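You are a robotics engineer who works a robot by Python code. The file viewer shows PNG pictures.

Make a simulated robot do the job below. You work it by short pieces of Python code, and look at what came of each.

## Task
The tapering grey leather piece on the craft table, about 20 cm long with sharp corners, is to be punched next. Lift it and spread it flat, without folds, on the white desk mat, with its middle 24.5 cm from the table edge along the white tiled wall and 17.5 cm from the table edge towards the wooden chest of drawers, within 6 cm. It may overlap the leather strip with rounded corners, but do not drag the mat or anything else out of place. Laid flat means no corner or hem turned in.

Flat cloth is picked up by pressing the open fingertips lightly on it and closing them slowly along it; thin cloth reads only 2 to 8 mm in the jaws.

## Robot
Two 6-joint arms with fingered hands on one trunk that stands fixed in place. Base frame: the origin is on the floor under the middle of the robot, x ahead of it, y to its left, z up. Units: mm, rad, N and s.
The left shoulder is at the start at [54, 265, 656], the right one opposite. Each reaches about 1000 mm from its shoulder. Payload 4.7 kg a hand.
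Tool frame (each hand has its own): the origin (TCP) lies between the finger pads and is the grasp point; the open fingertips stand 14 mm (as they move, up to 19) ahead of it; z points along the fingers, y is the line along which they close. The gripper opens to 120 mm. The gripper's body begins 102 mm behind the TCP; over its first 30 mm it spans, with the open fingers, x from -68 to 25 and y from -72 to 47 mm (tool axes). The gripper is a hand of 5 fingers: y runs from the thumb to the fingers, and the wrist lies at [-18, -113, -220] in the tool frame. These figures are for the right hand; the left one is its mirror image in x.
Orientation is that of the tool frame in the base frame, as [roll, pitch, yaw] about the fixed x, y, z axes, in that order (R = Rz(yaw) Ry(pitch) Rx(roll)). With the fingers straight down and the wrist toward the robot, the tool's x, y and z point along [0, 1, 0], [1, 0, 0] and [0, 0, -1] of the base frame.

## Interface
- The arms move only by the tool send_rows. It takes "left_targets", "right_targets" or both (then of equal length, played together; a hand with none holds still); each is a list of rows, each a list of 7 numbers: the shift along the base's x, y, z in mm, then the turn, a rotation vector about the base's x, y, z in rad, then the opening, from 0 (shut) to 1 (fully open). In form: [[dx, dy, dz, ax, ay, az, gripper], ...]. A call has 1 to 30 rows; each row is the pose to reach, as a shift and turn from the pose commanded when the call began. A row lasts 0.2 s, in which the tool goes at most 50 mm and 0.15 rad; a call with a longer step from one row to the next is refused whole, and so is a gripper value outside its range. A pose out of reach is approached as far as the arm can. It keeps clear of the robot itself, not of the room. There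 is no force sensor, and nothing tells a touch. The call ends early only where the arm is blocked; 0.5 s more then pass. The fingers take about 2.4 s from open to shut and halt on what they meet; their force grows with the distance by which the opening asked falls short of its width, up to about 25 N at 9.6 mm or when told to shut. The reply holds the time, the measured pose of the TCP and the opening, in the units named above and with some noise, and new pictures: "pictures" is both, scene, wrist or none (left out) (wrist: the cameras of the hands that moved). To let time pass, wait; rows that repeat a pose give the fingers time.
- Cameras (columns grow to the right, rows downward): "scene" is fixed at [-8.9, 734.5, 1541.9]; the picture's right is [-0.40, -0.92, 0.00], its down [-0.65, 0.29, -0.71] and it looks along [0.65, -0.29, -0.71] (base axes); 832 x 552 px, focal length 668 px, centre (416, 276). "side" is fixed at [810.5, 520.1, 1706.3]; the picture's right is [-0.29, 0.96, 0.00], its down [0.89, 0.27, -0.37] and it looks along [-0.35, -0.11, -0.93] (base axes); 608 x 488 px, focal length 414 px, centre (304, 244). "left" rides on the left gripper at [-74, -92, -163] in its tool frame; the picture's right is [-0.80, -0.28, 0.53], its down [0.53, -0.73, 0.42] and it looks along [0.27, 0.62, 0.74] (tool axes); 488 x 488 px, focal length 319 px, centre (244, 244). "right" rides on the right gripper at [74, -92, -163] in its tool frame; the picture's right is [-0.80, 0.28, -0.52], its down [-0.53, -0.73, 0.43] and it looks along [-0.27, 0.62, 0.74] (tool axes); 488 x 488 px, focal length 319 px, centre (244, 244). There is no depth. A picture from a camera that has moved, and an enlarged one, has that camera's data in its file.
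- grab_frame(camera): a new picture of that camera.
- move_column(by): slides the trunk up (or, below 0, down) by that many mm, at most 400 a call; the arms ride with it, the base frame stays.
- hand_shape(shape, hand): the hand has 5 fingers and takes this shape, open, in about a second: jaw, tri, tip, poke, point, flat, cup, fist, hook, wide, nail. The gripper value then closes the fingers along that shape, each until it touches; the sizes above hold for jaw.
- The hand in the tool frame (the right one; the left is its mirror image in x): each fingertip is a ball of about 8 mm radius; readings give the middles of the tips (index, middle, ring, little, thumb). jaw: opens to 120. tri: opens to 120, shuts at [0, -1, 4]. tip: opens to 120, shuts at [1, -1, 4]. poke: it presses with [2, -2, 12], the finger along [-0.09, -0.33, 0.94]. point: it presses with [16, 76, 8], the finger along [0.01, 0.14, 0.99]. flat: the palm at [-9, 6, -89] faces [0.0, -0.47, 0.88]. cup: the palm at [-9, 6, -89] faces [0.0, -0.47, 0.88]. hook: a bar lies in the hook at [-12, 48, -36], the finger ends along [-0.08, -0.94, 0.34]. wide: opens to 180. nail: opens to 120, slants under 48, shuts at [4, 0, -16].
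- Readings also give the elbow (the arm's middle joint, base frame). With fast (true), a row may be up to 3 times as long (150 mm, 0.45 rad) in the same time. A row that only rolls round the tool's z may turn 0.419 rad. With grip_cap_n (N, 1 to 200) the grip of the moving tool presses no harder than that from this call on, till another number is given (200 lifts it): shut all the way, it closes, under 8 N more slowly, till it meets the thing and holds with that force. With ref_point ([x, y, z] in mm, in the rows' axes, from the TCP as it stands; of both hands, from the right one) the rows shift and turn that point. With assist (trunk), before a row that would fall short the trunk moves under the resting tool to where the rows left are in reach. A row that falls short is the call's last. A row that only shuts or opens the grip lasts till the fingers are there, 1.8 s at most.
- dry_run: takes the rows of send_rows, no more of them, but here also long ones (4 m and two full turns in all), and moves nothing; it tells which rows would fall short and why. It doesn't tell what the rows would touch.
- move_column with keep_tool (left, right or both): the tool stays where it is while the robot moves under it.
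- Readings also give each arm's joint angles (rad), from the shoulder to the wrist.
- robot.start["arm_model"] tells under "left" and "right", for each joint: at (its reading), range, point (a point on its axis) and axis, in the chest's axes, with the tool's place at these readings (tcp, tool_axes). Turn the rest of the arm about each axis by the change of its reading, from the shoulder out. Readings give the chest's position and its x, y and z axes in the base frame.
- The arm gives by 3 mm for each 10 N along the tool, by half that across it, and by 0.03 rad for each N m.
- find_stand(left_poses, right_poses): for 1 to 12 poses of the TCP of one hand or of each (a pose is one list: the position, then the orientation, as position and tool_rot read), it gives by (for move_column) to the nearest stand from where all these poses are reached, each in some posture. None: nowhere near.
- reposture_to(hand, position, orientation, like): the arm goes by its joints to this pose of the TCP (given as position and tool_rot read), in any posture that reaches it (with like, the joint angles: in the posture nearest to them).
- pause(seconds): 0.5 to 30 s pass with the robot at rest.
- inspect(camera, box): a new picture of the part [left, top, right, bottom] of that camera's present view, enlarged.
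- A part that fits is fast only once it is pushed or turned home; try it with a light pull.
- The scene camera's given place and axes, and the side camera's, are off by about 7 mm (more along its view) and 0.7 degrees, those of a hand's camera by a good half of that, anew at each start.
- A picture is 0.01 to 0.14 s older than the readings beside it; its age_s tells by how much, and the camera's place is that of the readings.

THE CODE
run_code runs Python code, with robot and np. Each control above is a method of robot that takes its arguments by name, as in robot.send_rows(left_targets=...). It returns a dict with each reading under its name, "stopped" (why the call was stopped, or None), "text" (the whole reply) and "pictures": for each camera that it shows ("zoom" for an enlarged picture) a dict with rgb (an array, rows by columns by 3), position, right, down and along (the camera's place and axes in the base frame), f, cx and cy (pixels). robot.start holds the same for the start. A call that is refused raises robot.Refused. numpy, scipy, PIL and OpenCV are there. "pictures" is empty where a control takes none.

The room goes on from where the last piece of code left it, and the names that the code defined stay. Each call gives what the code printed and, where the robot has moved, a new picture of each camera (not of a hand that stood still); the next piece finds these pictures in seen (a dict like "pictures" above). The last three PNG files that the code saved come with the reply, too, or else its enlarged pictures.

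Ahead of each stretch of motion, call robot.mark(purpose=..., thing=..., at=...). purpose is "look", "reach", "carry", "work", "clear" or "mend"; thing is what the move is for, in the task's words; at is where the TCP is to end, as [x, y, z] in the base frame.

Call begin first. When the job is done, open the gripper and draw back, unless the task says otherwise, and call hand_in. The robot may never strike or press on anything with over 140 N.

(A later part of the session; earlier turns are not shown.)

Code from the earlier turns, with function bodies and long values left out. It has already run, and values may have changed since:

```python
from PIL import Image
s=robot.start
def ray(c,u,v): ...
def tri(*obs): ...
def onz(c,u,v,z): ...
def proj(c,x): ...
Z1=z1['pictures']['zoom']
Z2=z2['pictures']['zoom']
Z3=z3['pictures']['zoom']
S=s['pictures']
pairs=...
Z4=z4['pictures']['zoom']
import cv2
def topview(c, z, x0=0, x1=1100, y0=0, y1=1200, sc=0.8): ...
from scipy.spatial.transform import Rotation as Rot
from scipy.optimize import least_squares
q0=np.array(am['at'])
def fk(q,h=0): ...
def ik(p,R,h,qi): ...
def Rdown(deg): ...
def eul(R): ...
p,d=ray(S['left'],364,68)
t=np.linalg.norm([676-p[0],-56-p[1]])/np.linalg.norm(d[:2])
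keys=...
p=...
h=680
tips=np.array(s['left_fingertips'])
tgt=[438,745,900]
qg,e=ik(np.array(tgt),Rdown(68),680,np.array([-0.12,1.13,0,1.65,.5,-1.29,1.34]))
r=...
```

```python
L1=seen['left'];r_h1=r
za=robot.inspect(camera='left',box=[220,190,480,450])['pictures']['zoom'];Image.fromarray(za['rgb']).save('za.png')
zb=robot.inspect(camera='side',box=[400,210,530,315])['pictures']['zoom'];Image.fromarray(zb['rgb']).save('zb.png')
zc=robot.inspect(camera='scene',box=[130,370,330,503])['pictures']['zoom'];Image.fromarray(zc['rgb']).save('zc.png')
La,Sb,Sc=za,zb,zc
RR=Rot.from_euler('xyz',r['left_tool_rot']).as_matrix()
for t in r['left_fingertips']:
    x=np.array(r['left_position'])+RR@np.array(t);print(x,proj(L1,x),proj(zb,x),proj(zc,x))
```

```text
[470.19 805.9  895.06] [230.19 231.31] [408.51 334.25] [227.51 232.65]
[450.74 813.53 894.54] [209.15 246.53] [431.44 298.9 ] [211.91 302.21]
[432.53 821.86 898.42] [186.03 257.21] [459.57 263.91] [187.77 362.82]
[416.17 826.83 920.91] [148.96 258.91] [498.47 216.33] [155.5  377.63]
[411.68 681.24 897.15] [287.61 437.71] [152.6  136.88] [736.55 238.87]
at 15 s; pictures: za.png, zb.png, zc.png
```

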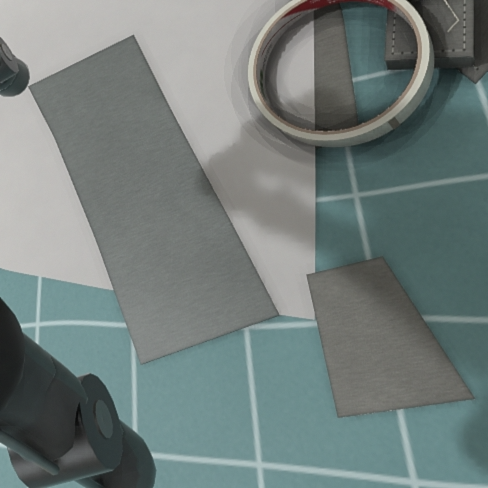

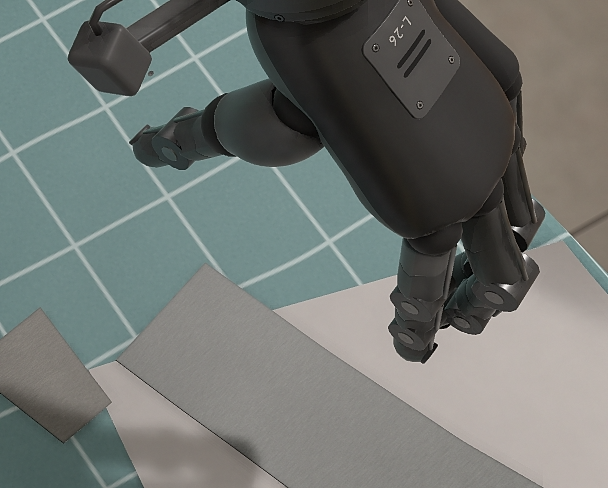

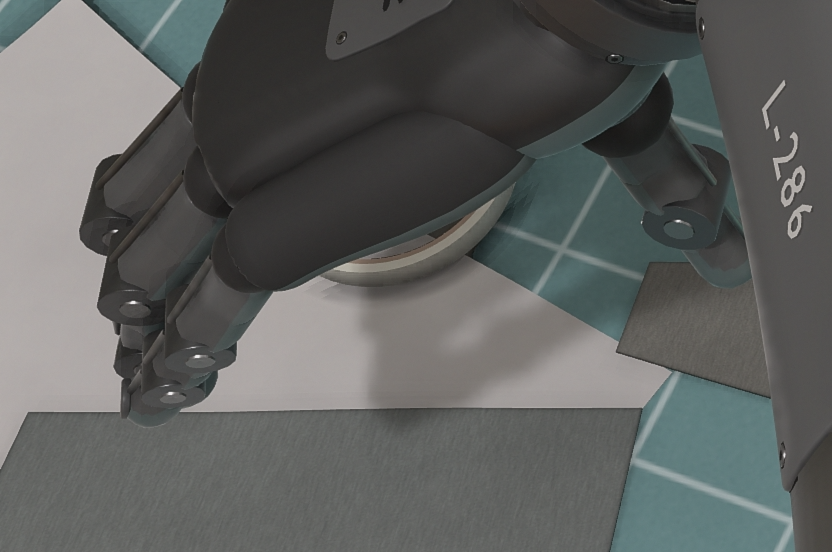

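```python
def corr(c,du,dv):   # angular offsets (actual - predicted)/f
    c=dict(c);c['cx']=c['cx']+du*c['f'];c['cy']=c['cy']+dv*c['f'];return c
sc_off=(-10/Sc['f'],19/Sc['f']);sd_off=(1.5/Sb['f'],11/Sb['f'])
Z1c=corr(Z1,*sc_off);Z2c=corr(Z2,*sd_off)
wl={'A':(134,35),'B':(29,87),'C':(141,364),'D':(279,315),'sq1':(383,257),'sq2':(475,399),'sq3':(338,417),'sq4':(307,274)}
for k,w in wl.items():
    a,b=pairs[k]
    print(k,*tri((Z1c,*a),(Z2c,*b)),'|',*tri((Z1c,*a),(Z2c,*b),(La,*w)),'|',onz(La,*w,744))
print('sheet edge',onz(La,113,291,743),onz(La,279,315,743),onz(La,0,268,743))
```

```text
A [539.36 888.09 755.57] [2.1, 2.1] | [539.01 888.23 756.55] [2.5, 1.9, 0.9] | [541.45 899.78 744.  ]
B [467.68 932.96 755.6 ] [2.6, 2.6] | [467.47 932.96 756.3 ] [2.8, 2.4, 0.5] | [466.99 945.65 744.  ]
C [398.53 746.77 754.15] [2.5, 2.5] | [397.88 746.89 755.13] [2.6, 2.6, 1.1] | [394.05 751.5  744.  ]
D [462.89 711.94 756.13] [1.9, 1.9] | [462.54 712.18 756.51] [2.1, 1.8, 0.7] | [461.58 715.91 744.  ]
sq1 [512.54 695.04 756.09] [2.2, 2.2] | [512.41 695.23 756.22] [2.4, 2.1, 0.4] | [513.8  698.06 744.  ]
sq2 [489.05 639.44 753.82] [1.1, 1.1] | [488.45 639.92 753.95] [1.5, 1.1, 1.3] | [488.01 641.03 744.  ]
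sq3 [446.87 669.26 755.2 ] [1.9, 1.9] | [446.5  669.59 755.54] [2.1, 1.7, 0.9] | [444.93 671.61 744.  ]
sq4 [485.61 712.96 755.48] [1.5, 1.5] | [485.4  713.58 756.13] [2.1, 1.0, 1.4] | [485.69 718.18 744.  ]
sheet edge [409.28 790.61 743.  ] [461.54 716.17 743.  ] [364.64 861.44 743.  ]
at 15 s; pictures: none, as the robot has not moved
```

```python
cur=dict(p=np.array([438,745,900.]),R=Rdown(68),g=1.0)
def ease(n): 
    t=np.arange(1,n+1)/n;return t*t*(3-2*t)
def play(poses,pictures=None,**kw):
    rows=[[*(np.array(p)-cur['p']).tolist(),*Rot.from_matrix(R@cur['R'].T).as_rotvec().tolist(),float(g)] for p,R,g in poses]
    if pictures: kw['pictures']=pictures
    r=robot.send_rows(left_targets=rows,**kw)
    p,R,g=poses[-1];cur.update(p=np.array(p,float),R=R,g=g)
    print('stopped',r['stopped'],'t',r['time_s'],'cmd',cur['p'],'meas',r['left_position'],r['left_tool_rot'],'w',r['left_width'],'\n tips',r['left_fingertips'])
    return r
def line(p,R,g,n,lin=False):
    rv=Rot.from_matrix(R@cur['R'].T).as_rotvec()
    A=np.arange(1,n+1)/n if lin else ease(n)
    return [(cur['p']+(np.array(p)-cur['p'])*a,Rot.from_rotvec(rv*a).as_matrix()@cur['R'],cur['g']+(g-cur['g'])*(i+1)/n) for i,a in enumerate(A)]
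robot.mark(purpose='reach',thing='tapering grey leather piece',at=[449,769,792])
r=play(line([449,769,792],Rdown(68),0.42,8));r_h2=r
La2=robot.inspect(camera='left',box=[170,150,488,468])['pictures']['zoom'];Image.fromarray(La2['rgb']).save('za.png')
Sb2=robot.inspect(camera='side',box=[400,240,530,345])['pictures']['zoom'];Image.fromarray(Sb2['rgb']).save('zb.png')
Sc2=robot.inspect(camera='scene',box=[130,400,330,533])['pictures']['zoom'];Image.fromarray(Sc2['rgb']).save('zc.png')
RR=Rot.from_euler('xyz',r['left_tool_rot']).as_matrix()
for t in r['left_fingertips']:
    x=np.array(r['left_position'])+RR@np.array(t);print(x,proj(La2,x),proj(Sb2,x),proj(Sc2,x))
```

```text
stopped None t 17.2 cmd [449. 769. 792.] meas [449.5, 769.2, 793.1] [-3.138, 0.001, 2.758] w 50.4 
 tips [[-7.7, 32.4, 4.8], [13.0, 35.6, 4.2], [31.8, 34.8, 0.4], [49.7, 37.0, -15.3], [0.7, -31.3, 2.6]]
[468.76 796.35 788.19] [117.77 177.32] [299.65 249.08] [349.01 297.94]
[450.77 807.06 788.76] [ 79.01 194.55] [327.52 221.02] [324.63 362.13]
[433.03 813.37 792.54] [ 43.   213.51] [348.6  189.32] [312.11 416.82]
[417.27 822.17 808.22] [ -9.96 218.03] [383.68 155.47] [278.94 451.51]
[437.14 740.43 790.61] [145.53 321.2 ] [199.26 156.59] [559.41 313.62]
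at 17 s; pictures: scene, left, side, za.png, zb.png, zc.png
```

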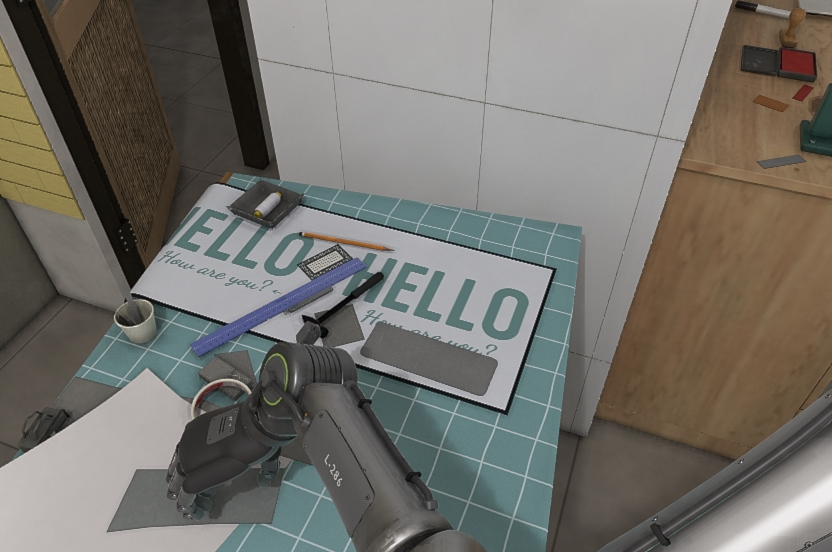

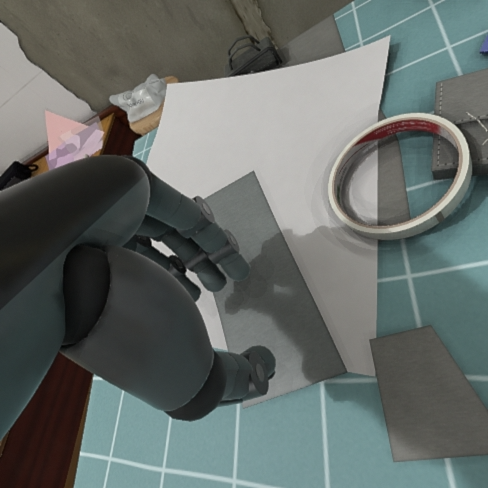

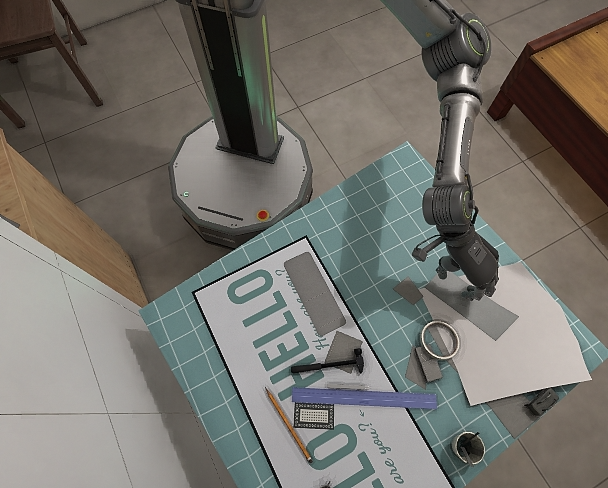

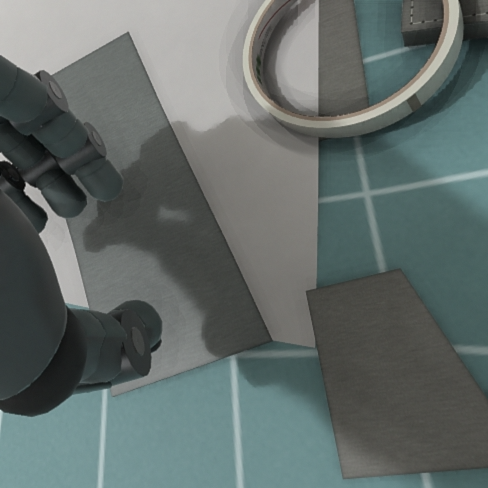

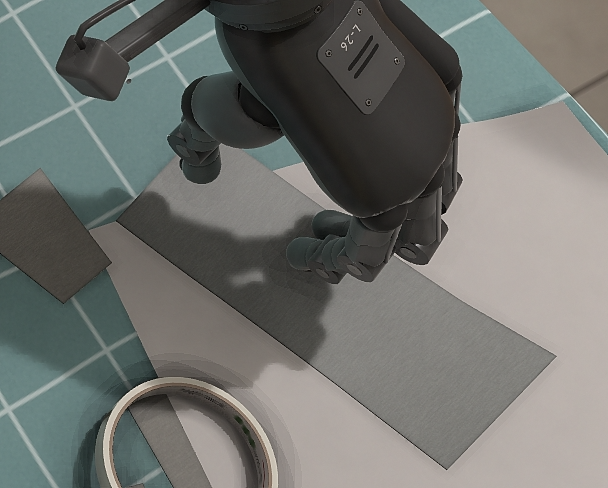

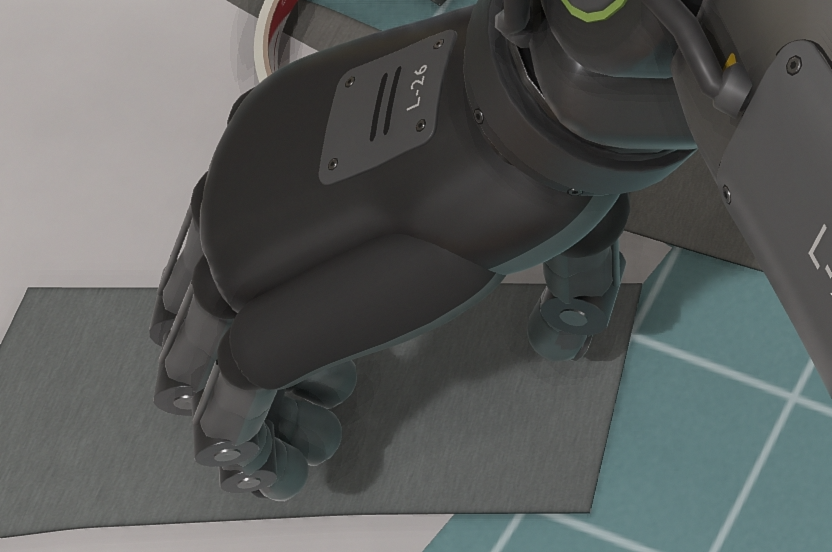

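```python
wl2={'A':(128,32),'C':(113,396),'D':(272,341),'sq1':(401,269),'sq3':(344,479),'sq4':(306,291)}
for k,w in wl2.items(): print(k,*tri((La,*wl[k]),(La2,*w)))
def tipw(r,i): return np.array(r['left_position'])+Rot.from_euler('xyz',r['left_tool_rot']).as_matrix()@np.array(r['left_fingertips'][i])
def adj(c,x,Rt=None):
    c=dict(c);dp,dr=x[:3],x[3:]
    if Rt is not None: dp=Rt@dp;dr=Rt@dr
    Q=Rot.from_rotvec(dr).as_matrix();c['position']=np.array(c['position'])+dp
    for k in('right','down','along'):c[k]=Q@np.array(c[k])
    return c
names=list(wl)
known=[('sd',Sb,tipw(r_h1,0),(412,344)),('sd',Sb,tipw(r_h1,4),(152,149)),('sc',Sc,tipw(r_h1,4),(720,257)),('sc',Sc,tipw(r_h1,3),(150,398)),
('sd',Sb2,tipw(r_h2,0),(303,254)),('sd',Sb2,tipw(r_h2,1),(330,227)),('sd',Sb2,tipw(r_h2,4),(201,164)),
('sc',Sc2,tipw(r_h2,4),(558,329)),('sc',Sc2,tipw(r_h2,1),(329,375)),('sc',Sc2,tipw(r_h2,2),(313,437)),('sc',Sc2,tipw(r_h2,3),(280,474)),
('w',La2,tipw(r_h2,0),(102,181)),('w',La2,tipw(r_h2,1),(67,198)),('w',La2,tipw(r_h2,4),(138,324))]
Rt=Rdown(68)
def res(x):
    cs={'sc':x[0:6],'sd':x[6:12],'w':x[12:18]};P=x[18:].reshape(-1,3);o=[]
    for k,sp,sr in(('sc',5,.008),('sd',5,.008),('w',3,.005)): o+=list(cs[k][:3]/sp)+list(cs[k][3:]/sr)
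    for i,k in enumerate(names):
        o+=list((proj(adj(Z1,cs['sc']),P[i])-pairs[k][0])/1.5)+list((proj(adj(Z2,cs['sd']),P[i])-pairs[k][1])/1.5)
        o+=list((proj(adj(La,cs['w'],Rt),P[i])-wl[k])/2)
        if k in wl2:o+=list((proj(adj(La2,cs['w'],Rt),P[i])-wl2[k])/2.5)
    for k,c,X,uv in known:o+=list((proj(adj(c,cs[k],Rt if k=='w' else None),X)-uv)/5)
    return np.array(o)
x0=np.r_[np.zeros(18),np.array([tri((Z1,*pairs[k][0]),(Z2,*pairs[k][1]))[0] for k in names]).ravel()]
ba=least_squares(res,x0,x_scale='jac');print(ba.cost,ba.x[:18])
for k,P in zip(names,ba.x[18:].reshape(-1,3)):print(k,P)
CS={'scene':ba.x[0:6],'side':ba.x[6:12],'left':ba.x[12:18]}
print('corner',tri((adj(Z3,CS['scene']),641,59),(adj(Z4,CS['side']),45,258)))
print('mat1',tri((adj(Z3,CS['scene']),585,152),(adj(Z4,CS['side']),168,213)))
print('mat2',tri((adj(Z3,CS['scene']),477,474),(adj(Z4,CS['side']),437,83)))
```

```text
A [536.79 886.02 760.68] [1.1, 1.1]
C [398.48 744.47 762.28] [0.3, 0.3]
D [462.65 707.75 775.05] [0.2, 0.2]
sq1 [520.78 709.08 687.64] [0.3, 0.3]
sq3 [447.02 668.86 768.55] [0.2, 0.2]
sq4 [483.56 705.19 791.78] [0.5, 0.5]
14.979646255313586 [-1.09 -4.6   3.46  0.01 -0.   -0.   -1.3   0.71  1.13 -0.    0.   -0.   -3.62  1.24  3.33  0.    0.01  0.  ]
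A [540.73 889.09 754.13]
B [469.58 933.96 753.61]
C [398.91 747.27 752.7 ]
D [463.81 712.68 753.66]
sq1 [513.86 695.56 753.11]
sq2 [489.67 640.7  751.36]
sq3 [447.6  669.99 752.72]
sq4 [486.63 714.4  753.55]
corner (array([714.77,  82.53, 747.87]), [0.5, 0.5])
mat1 (array([636.32, 185.94, 752.54]), [1.6, 1.6])
mat2 (array([417.17, 405.97, 752.08]), [0.3, 0.3])
at 17 s; pictures: none, as the robot has not moved
```

```python
robot.mark(purpose='reach',thing='tapering grey leather piece',at=[449,769,764])
r=play([([449,769,z],Rdown(68),.42) for z in (786,778,772,768,765.5,764)]);r_h3=r
def shots(lb=[150,160,400,410],sb=[400,240,530,345],cb=[130,400,330,533]):
    o=[]
    for nm,cam,b in(('za','left',lb),('zb','side',sb),('zc','scene',cb)):
        z=robot.inspect(camera=cam,box=[int(v) for v in b]);Image.fromarray(z['pictures']['zoom']['rgb']).save(nm+'.png');o.append(z['pictures']['zoom'])
    return o
o=shots()
g=robot.grab_frame(camera='left');print(g.keys(),g['text'])
```

```text
stopped None t 19.1 cmd [449. 769. 764.] meas [448.1, 769.7, 764.9] [3.142, -0.001, 2.758] w 51.1 
 tips [[-7.6, 32.8, 4.2], [13.3, 33.4, 4.9], [32.2, 34.4, -0.4], [49.7, 37.0, -15.3], [-0.4, -35.3, 2.8]]
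dict_keys(['stopped', 'text', 'taken', 'pictures']) taken
at 19 s; pictures: scene, left, side, za.png, zb.png, zc.png
```

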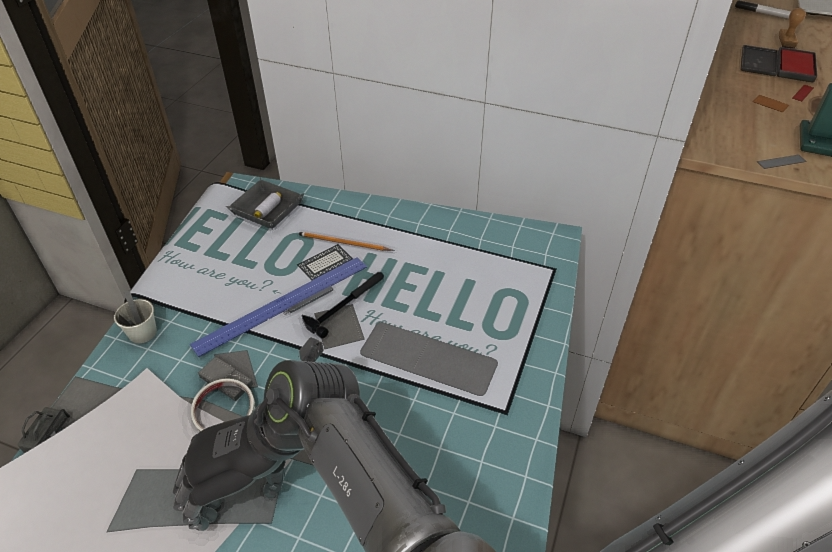

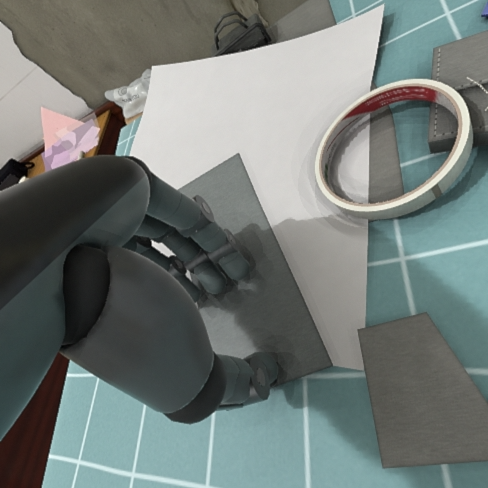

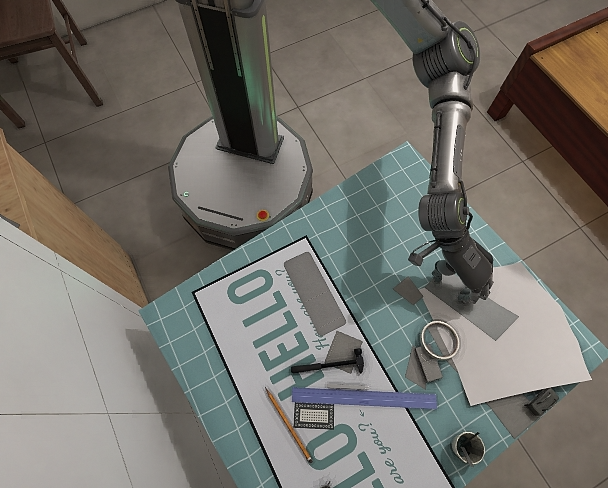

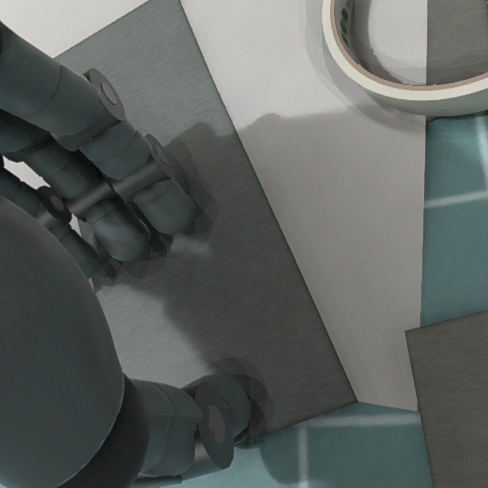

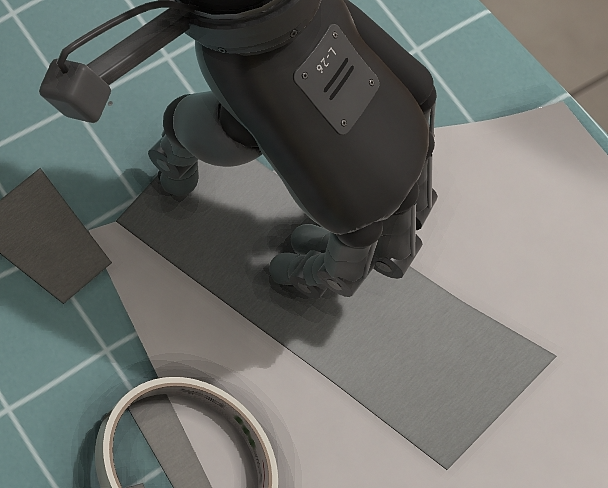

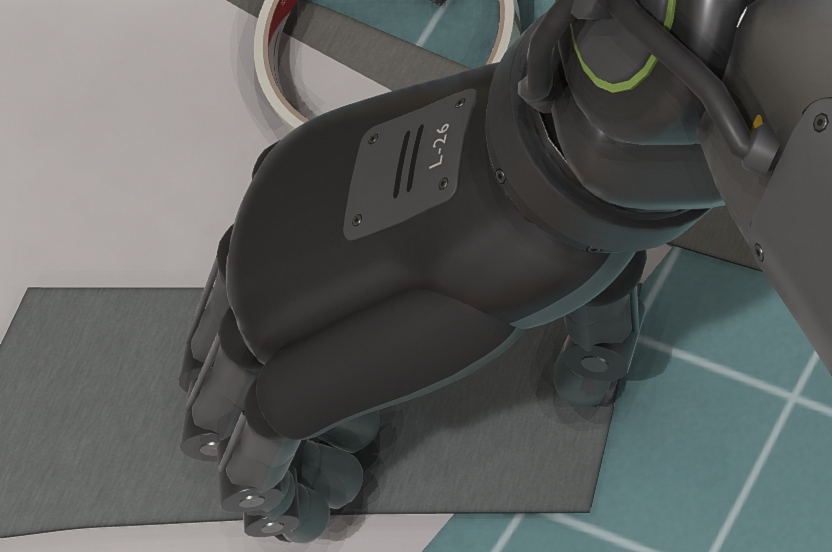

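```python
def gray(c): return cv2.cvtColor(np.ascontiguousarray(c['rgb']),cv2.COLOR_RGB2GRAY).astype('f4')
def refs():
    return {'w':robot.inspect(camera='left',box=[310,60,488,238])['pictures']['zoom'],
            'sc':robot.inspect(camera='scene',box=[170,420,300,506])['pictures']['zoom']}
def shift(a,b,box):
    l,t,rr,bb=box;A=cv2.GaussianBlur(gray(a),(0,0),1.2)[t:bb,l:rr];B=cv2.GaussianBlur(gray(b),(0,0),1.2)
    W=np.array([[1,0,l],[0,1,t]],'f4');cc,W=cv2.findTransformECC(A,B,W,cv2.MOTION_TRANSLATION,(3,200,1e-6),None,5)
    return W[:,2]-[l,t]
ra=refs()
robot.mark(purpose='reach',thing='tapering grey leather piece',at=[449,769,762])
r=play([([449,769,762],Rdown(68),.42)])
rb=refs()
X=np.array([590,775,765.])
c=dict(ra['w']);c2=dict(c);c2['position']=np.array(c['position'])-[0,0,2]
print('wrist shift',shift(ra['w'],rb['w'],(10,40,470,460)),'expected for 2 mm',proj(c2,X)-proj(c,X))
X=np.array([440,760,900.])
print('scene shift',shift(ra['sc'],rb['sc'],(200,20,500,250)),'expected',proj(ra['sc'],X-[0,0,2])-proj(ra['sc'],X))
o=shots()
```

```text
stopped None t 19.9 cmd [449. 769. 762.] meas [448.6, 770.1, 764.9] [3.138, 0.002, 2.758] w 49.9 
 tips [[-6.3, 33.0, 4.6], [14.8, 31.8, 5.5], [32.2, 34.4, -0.4], [49.7, 37.0, -15.3], [-0.4, -35.3, 2.8]]
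wrist shift [0.5  2.67] expected for 2 mm [-1.76 -6.08]
scene shift [ 0.15 -1.29] expected [2.27 6.3 ]
at 20 s; pictures: scene, side, za.png, zb.png, zc.png
```

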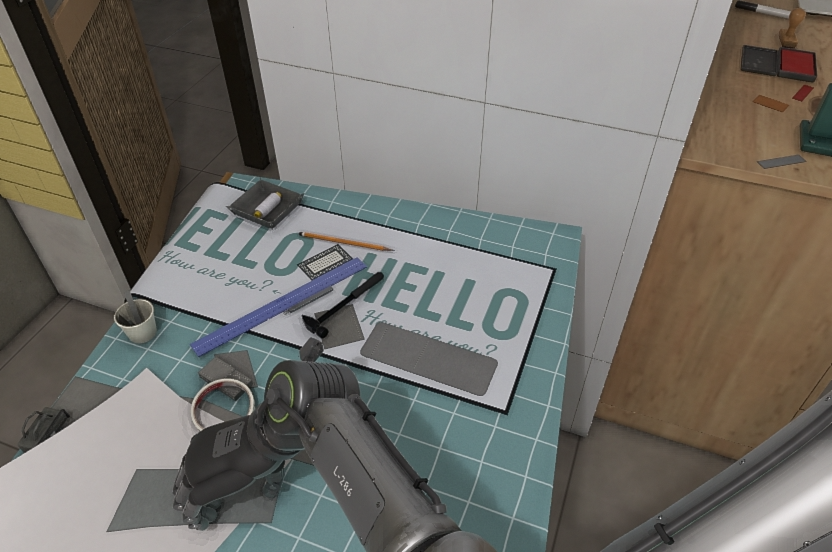

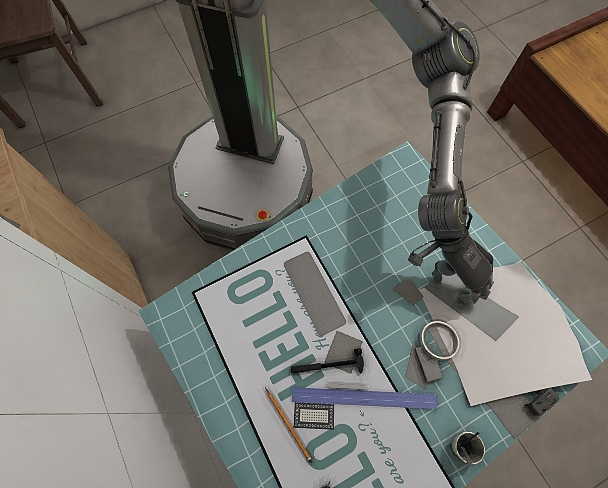

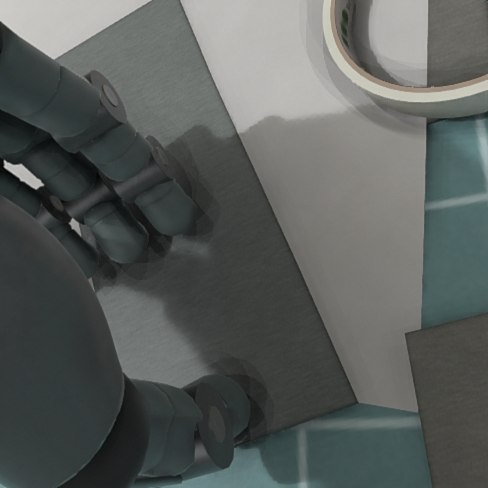

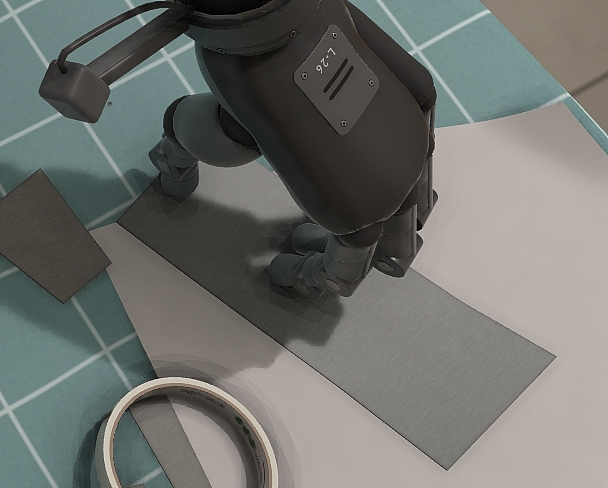

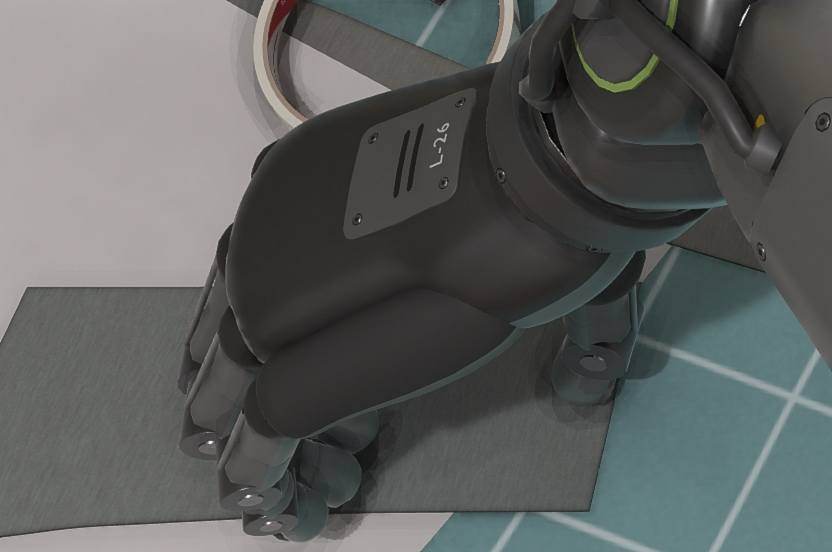

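```python
u=np.array([np.cos(np.radians(68)),np.sin(np.radians(68)),0])
def Rt_(yaw,th): return Rdown(yaw)@Rot.from_rotvec([th,0,0]).as_matrix()
Rg=Rt_(68,-.04)
robot.mark(purpose='reach',thing='tapering grey leather piece',at=[448,767,761])
P0=np.array([449,769,761.])
poses=[(P0+[0,0,.5],Rt_(68,-.02),.42),(P0,Rg,.42)]+[(P0-u*.4*(i+1),Rg,.42-.03*(i+1)) for i in range(6)]
r=play(poses)
o=shots()
```

```text
stopped None t 23.1 cmd [448.1  766.77 761.  ] meas [449.6, 767.2, 764.4] [3.103, 0.002, 2.756] w 26.7 
 tips [[-6.8, 22.4, 5.6], [13.5, 23.1, 5.2], [32.7, 23.3, 0.0], [50.2, 25.4, -15.2], [-0.1, -20.7, 3.1]]
at 24 s; pictures: scene, left, side, za.png, zb.png, zc.png
```

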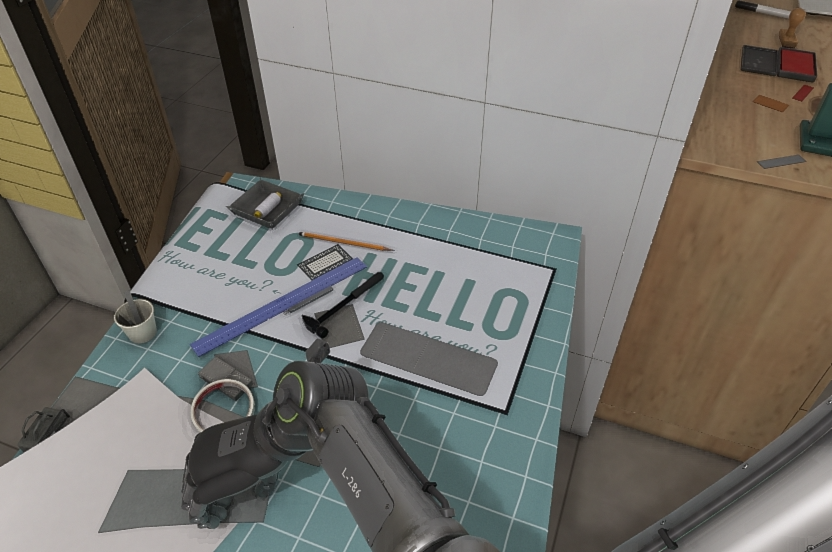

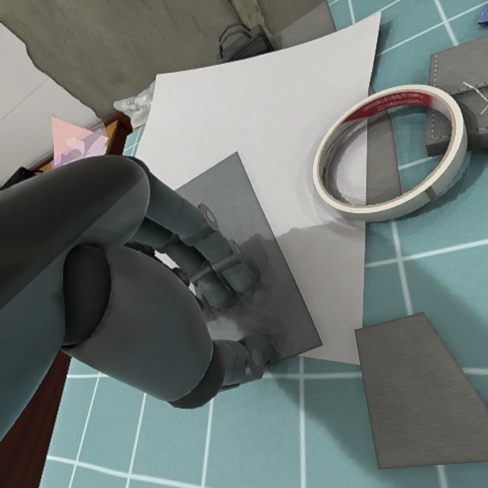

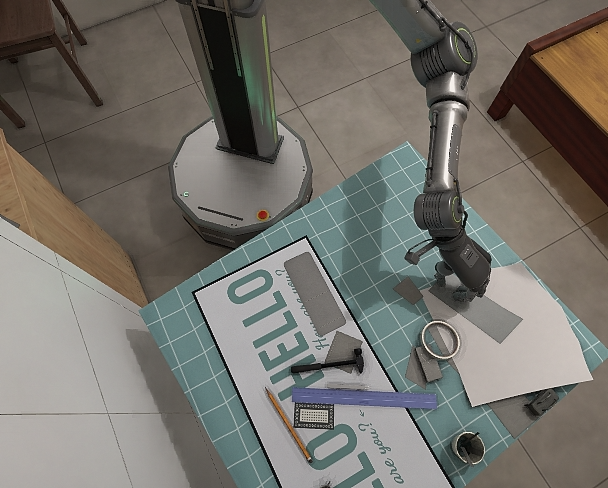

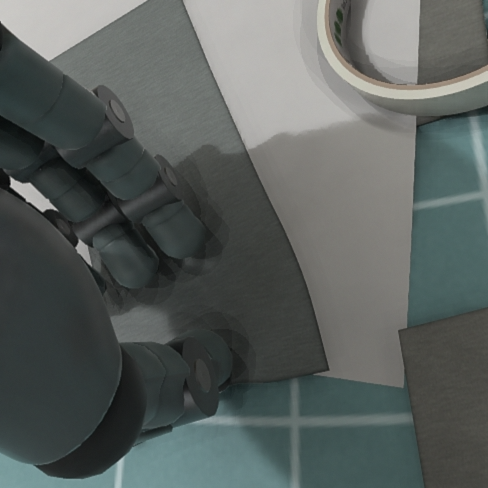

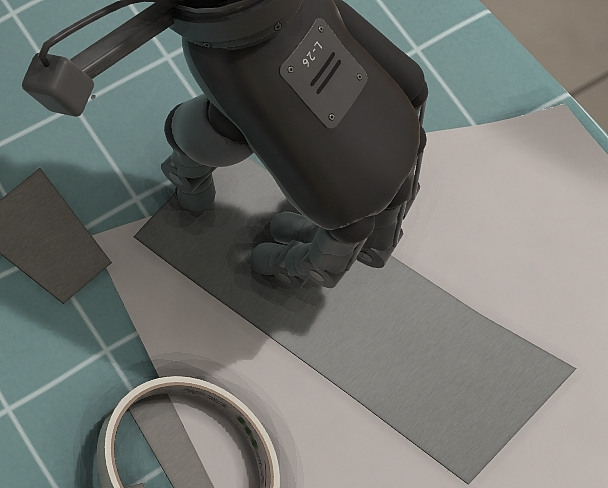

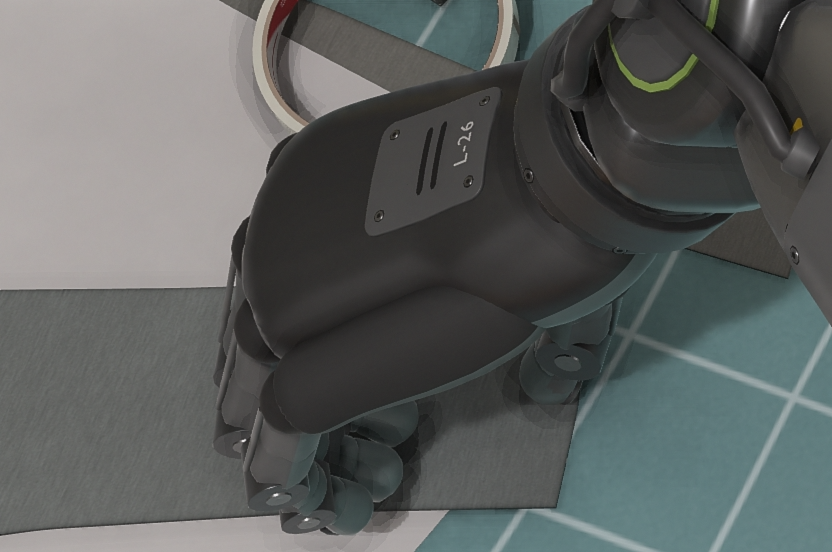

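```python
r_c1=r
o=shots(lb=[200,240,350,390],sb=[415,255,495,320],cb=[180,470,290,543])
for k,uv in {'D':(317.7,349.5)}.items(): print(k,onz(adj(seen['left'],CS['left'],Rt),*uv,753.5))
sd=adj(Sb2,CS['side'])
for k,(a,b) in {'A':((447,469),(469,484)),'B':((556,356),(577,368)),'D':((116,221),(134,237))}.items(): print(k,onz(sd,*a,753.5),onz(sd,*b,753.5))
for i in range(5): print(tipw(r,i),tipw(r_h3,i))
```

```text
D [466.06 721.1  753.5 ]
A [541.24 889.36 753.5 ] [545.35 900.48 753.5 ]
B [469.59 934.15 753.5 ] [472.63 944.75 753.5 ]
D [464.67 711.71 753.5 ] [470.35 722.07 753.5 ]
[464.41 785.58 759.68] [467.42 797.27 760.68]
[445.86 793.85 760.07] [448.26 805.65 760.  ]
[428.06 801.07 765.23] [431.11 813.65 765.32]
[412.38 809.07 780.47] [415.88 822.61 780.23]
[441.97 748.1  760.5 ] [435.26 736.82 762.11]
at 24 s; pictures: za.png, zb.png, zc.png
```

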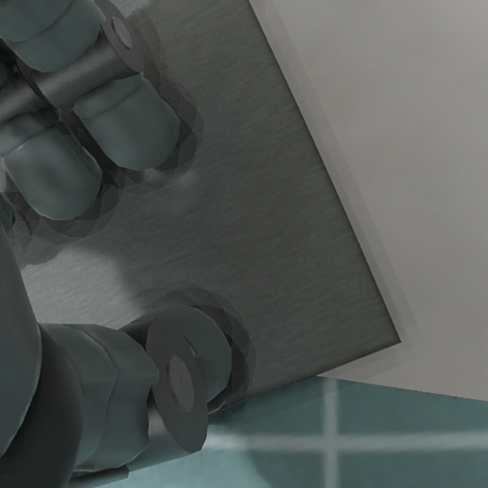

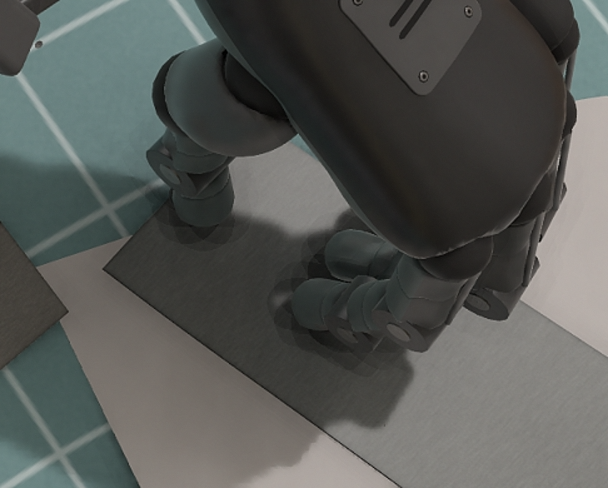

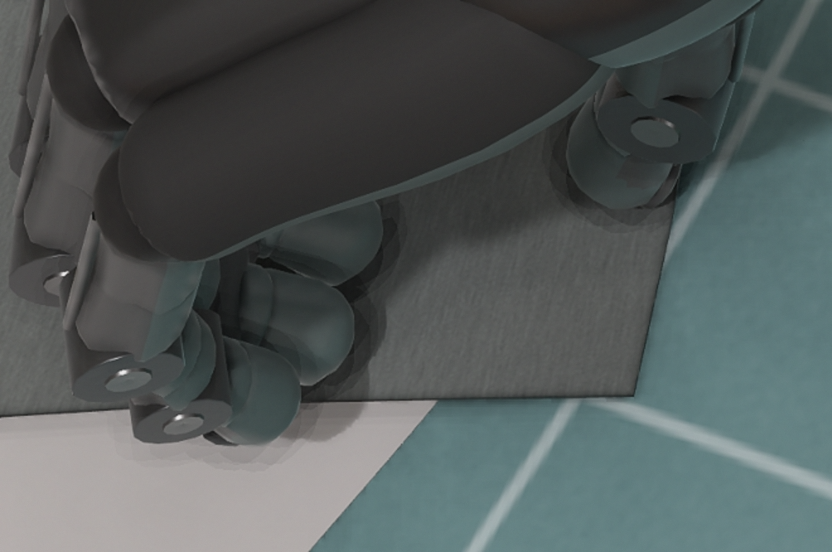

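```python
P1=np.array([466.8,810.3,761.5]);Rg=Rt_(68,-.015)
robot.mark(purpose='mend',thing='tapering grey leather piece',at=P1.tolist())
Ps=cur['p'].copy();g0=cur['g']
poses=[(np.r_[Ps[:2],768],cur['R'],g0),(np.r_[Ps[:2],773],cur['R'],g0)]
for i,a in enumerate(ease(7)):
    poses.append((np.r_[Ps[:2]+(P1[:2]-Ps[:2])*a,774+2*np.sin(np.pi*(i+1)/7)],Rt_(68,-.04+.025*a),g0+(.85-g0)*(i+1)/7))
poses+=[(np.r_[P1[:2],z],Rg,.85) for z in (771,768,765.5,763,761.5)]
r=play(poses);r_h4=r
for i in range(5): print(tipw(r,i))
o=shots(lb=[130,150,430,450],sb=[400,240,530,345],cb=[90,400,318,551])
```

```text
stopped None t 26.9 cmd [466.8 810.3 761.5] meas [467.5, 809.9, 764.4] [3.125, -0.004, 2.757] w 102.1 
 tips [[-7.2, 58.4, 5.4], [13.0, 57.7, 5.1], [33.1, 60.7, -0.7], [51.3, 59.7, -18.0], [0.0, -59.8, 4.5]]
[496.1  861.41 759.94]
[477.11 868.34 760.31]
[459.59 878.56 766.24]
[442.3  884.17 783.59]
[445.07 754.55 758.91]
at 27 s; pictures: scene, left, side, za.png, zb.png, zc.png
```

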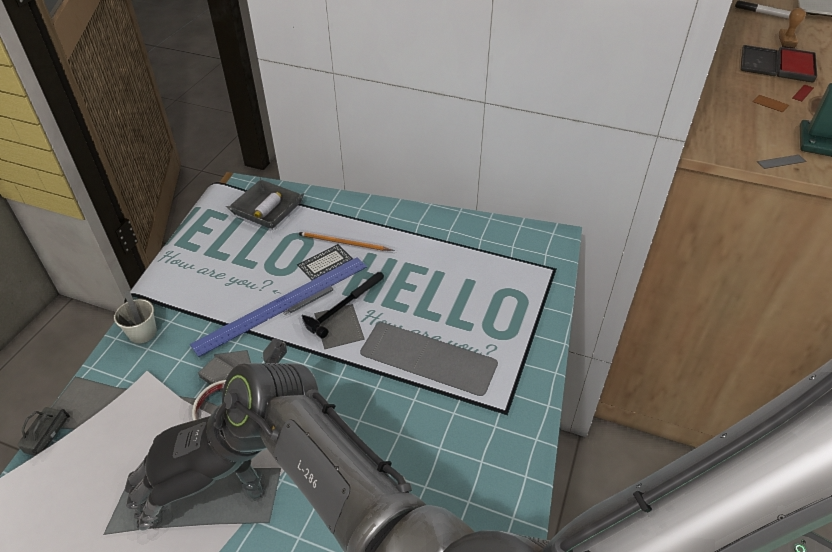

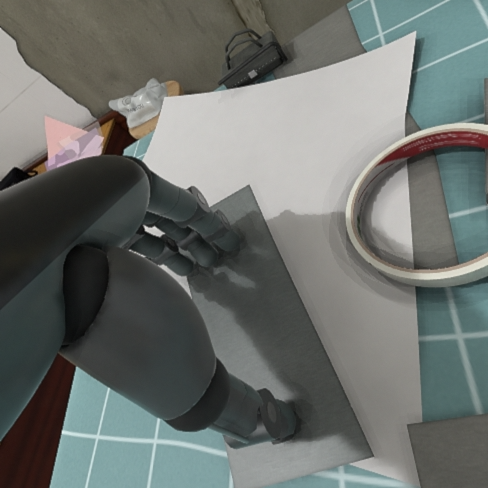

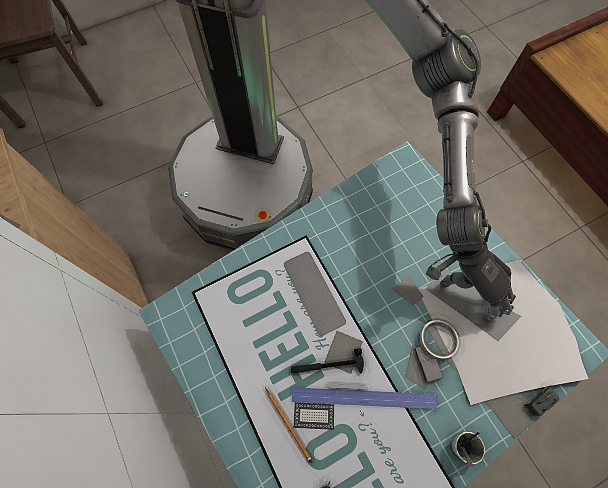

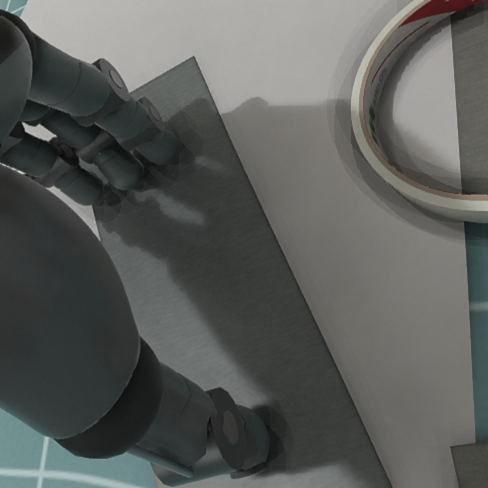

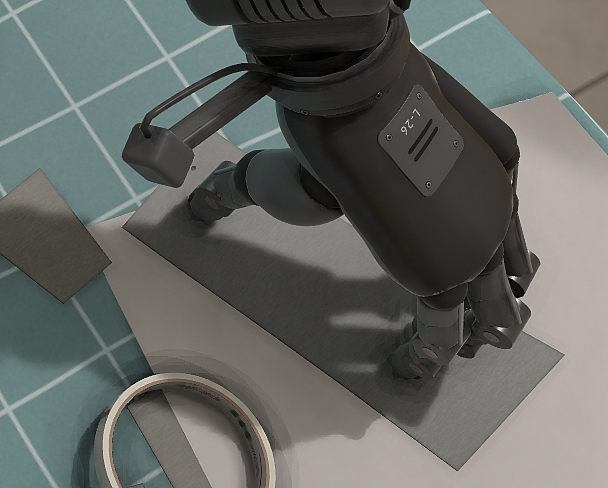

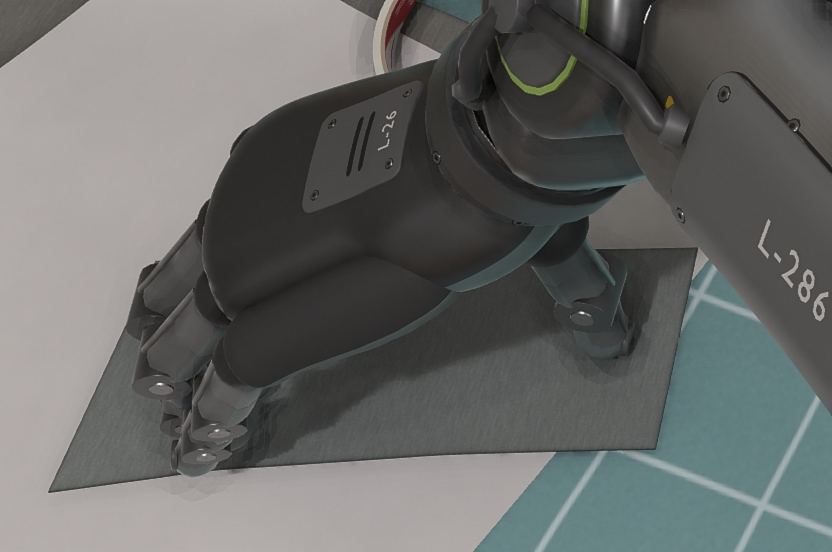

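```python
zz=robot.inspect(camera='side',box=[380,230,600,430])['pictures']['zoom']
Image.fromarray(np.hstack([Z2['rgb'],zz['rgb']])).save('za.png')
zz2=robot.inspect(camera='scene',box=[0,340,200,473])['pictures']['zoom'];Image.fromarray(zz2['rgb']).save('zb.png')
zz3=robot.inspect(camera='left',box=[140,0,440,300])['pictures']['zoom'];Image.fromarray(zz3['rgb']).save('zc.png')
```

```text
at 27 s; pictures: za.png, zb.png, zc.png
```

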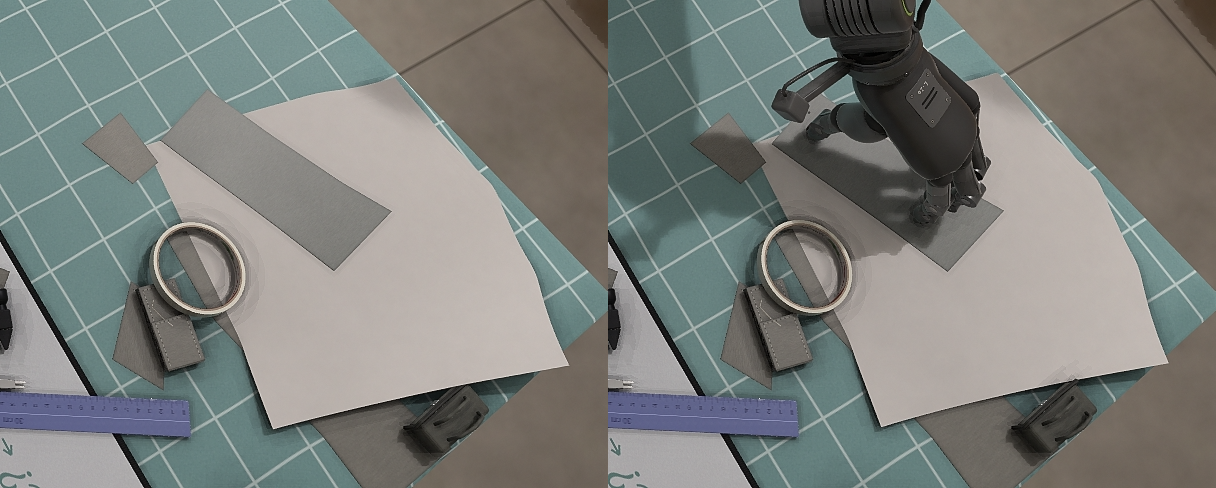

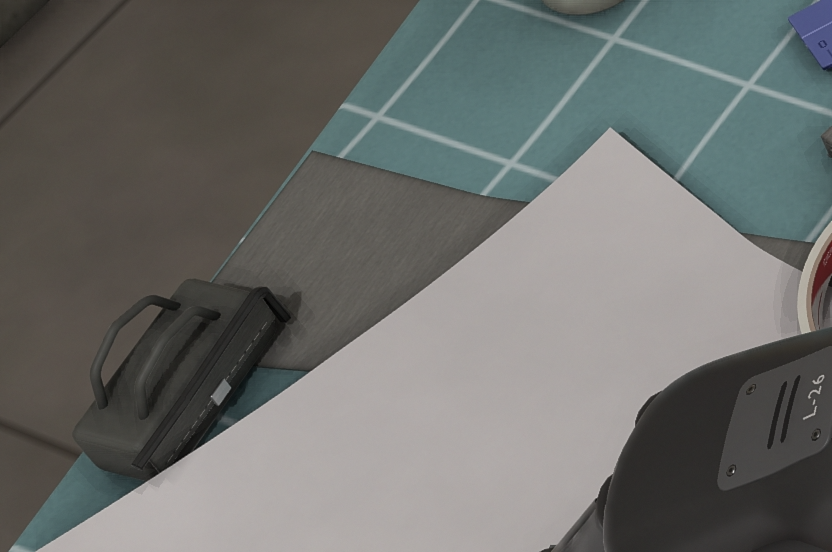

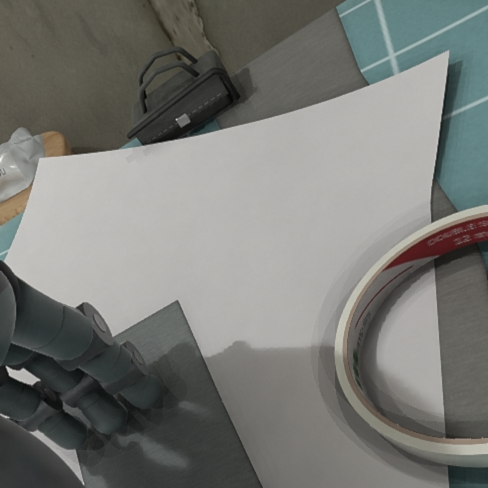

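```python
robot.mark(purpose='reach',thing='tapering grey leather piece',at=P1.tolist())
r=play([(P1,Rg,.85-.03*(i+1)) for i in range(7)]);r_c2=r
for i in range(5): print(tipw(r,i))
o=shots(lb=[130,150,468,488],sb=[400,240,530,345],cb=[90,400,318,551])
```

```text
stopped None t 30.0 cmd [466.8 810.3 761.5] meas [468.0, 810.3, 763.8] [3.126, -0.002, 2.757] w 51.7 
 tips [[-7.4, 33.2, 5.1], [12.7, 34.6, 3.9], [33.3, 32.6, 0.9], [49.8, 34.3, -14.5], [-1.4, -28.7, 2.2]]
[487.34 838.37 759.2 ]
[469.22 847.19 760.47]
[449.37 853.02 763.48]
[434.65 860.55 778.93]
[458.54 783.21 761.15]
at 30 s; pictures: scene, left, side, za.png, zb.png, zc.png
```

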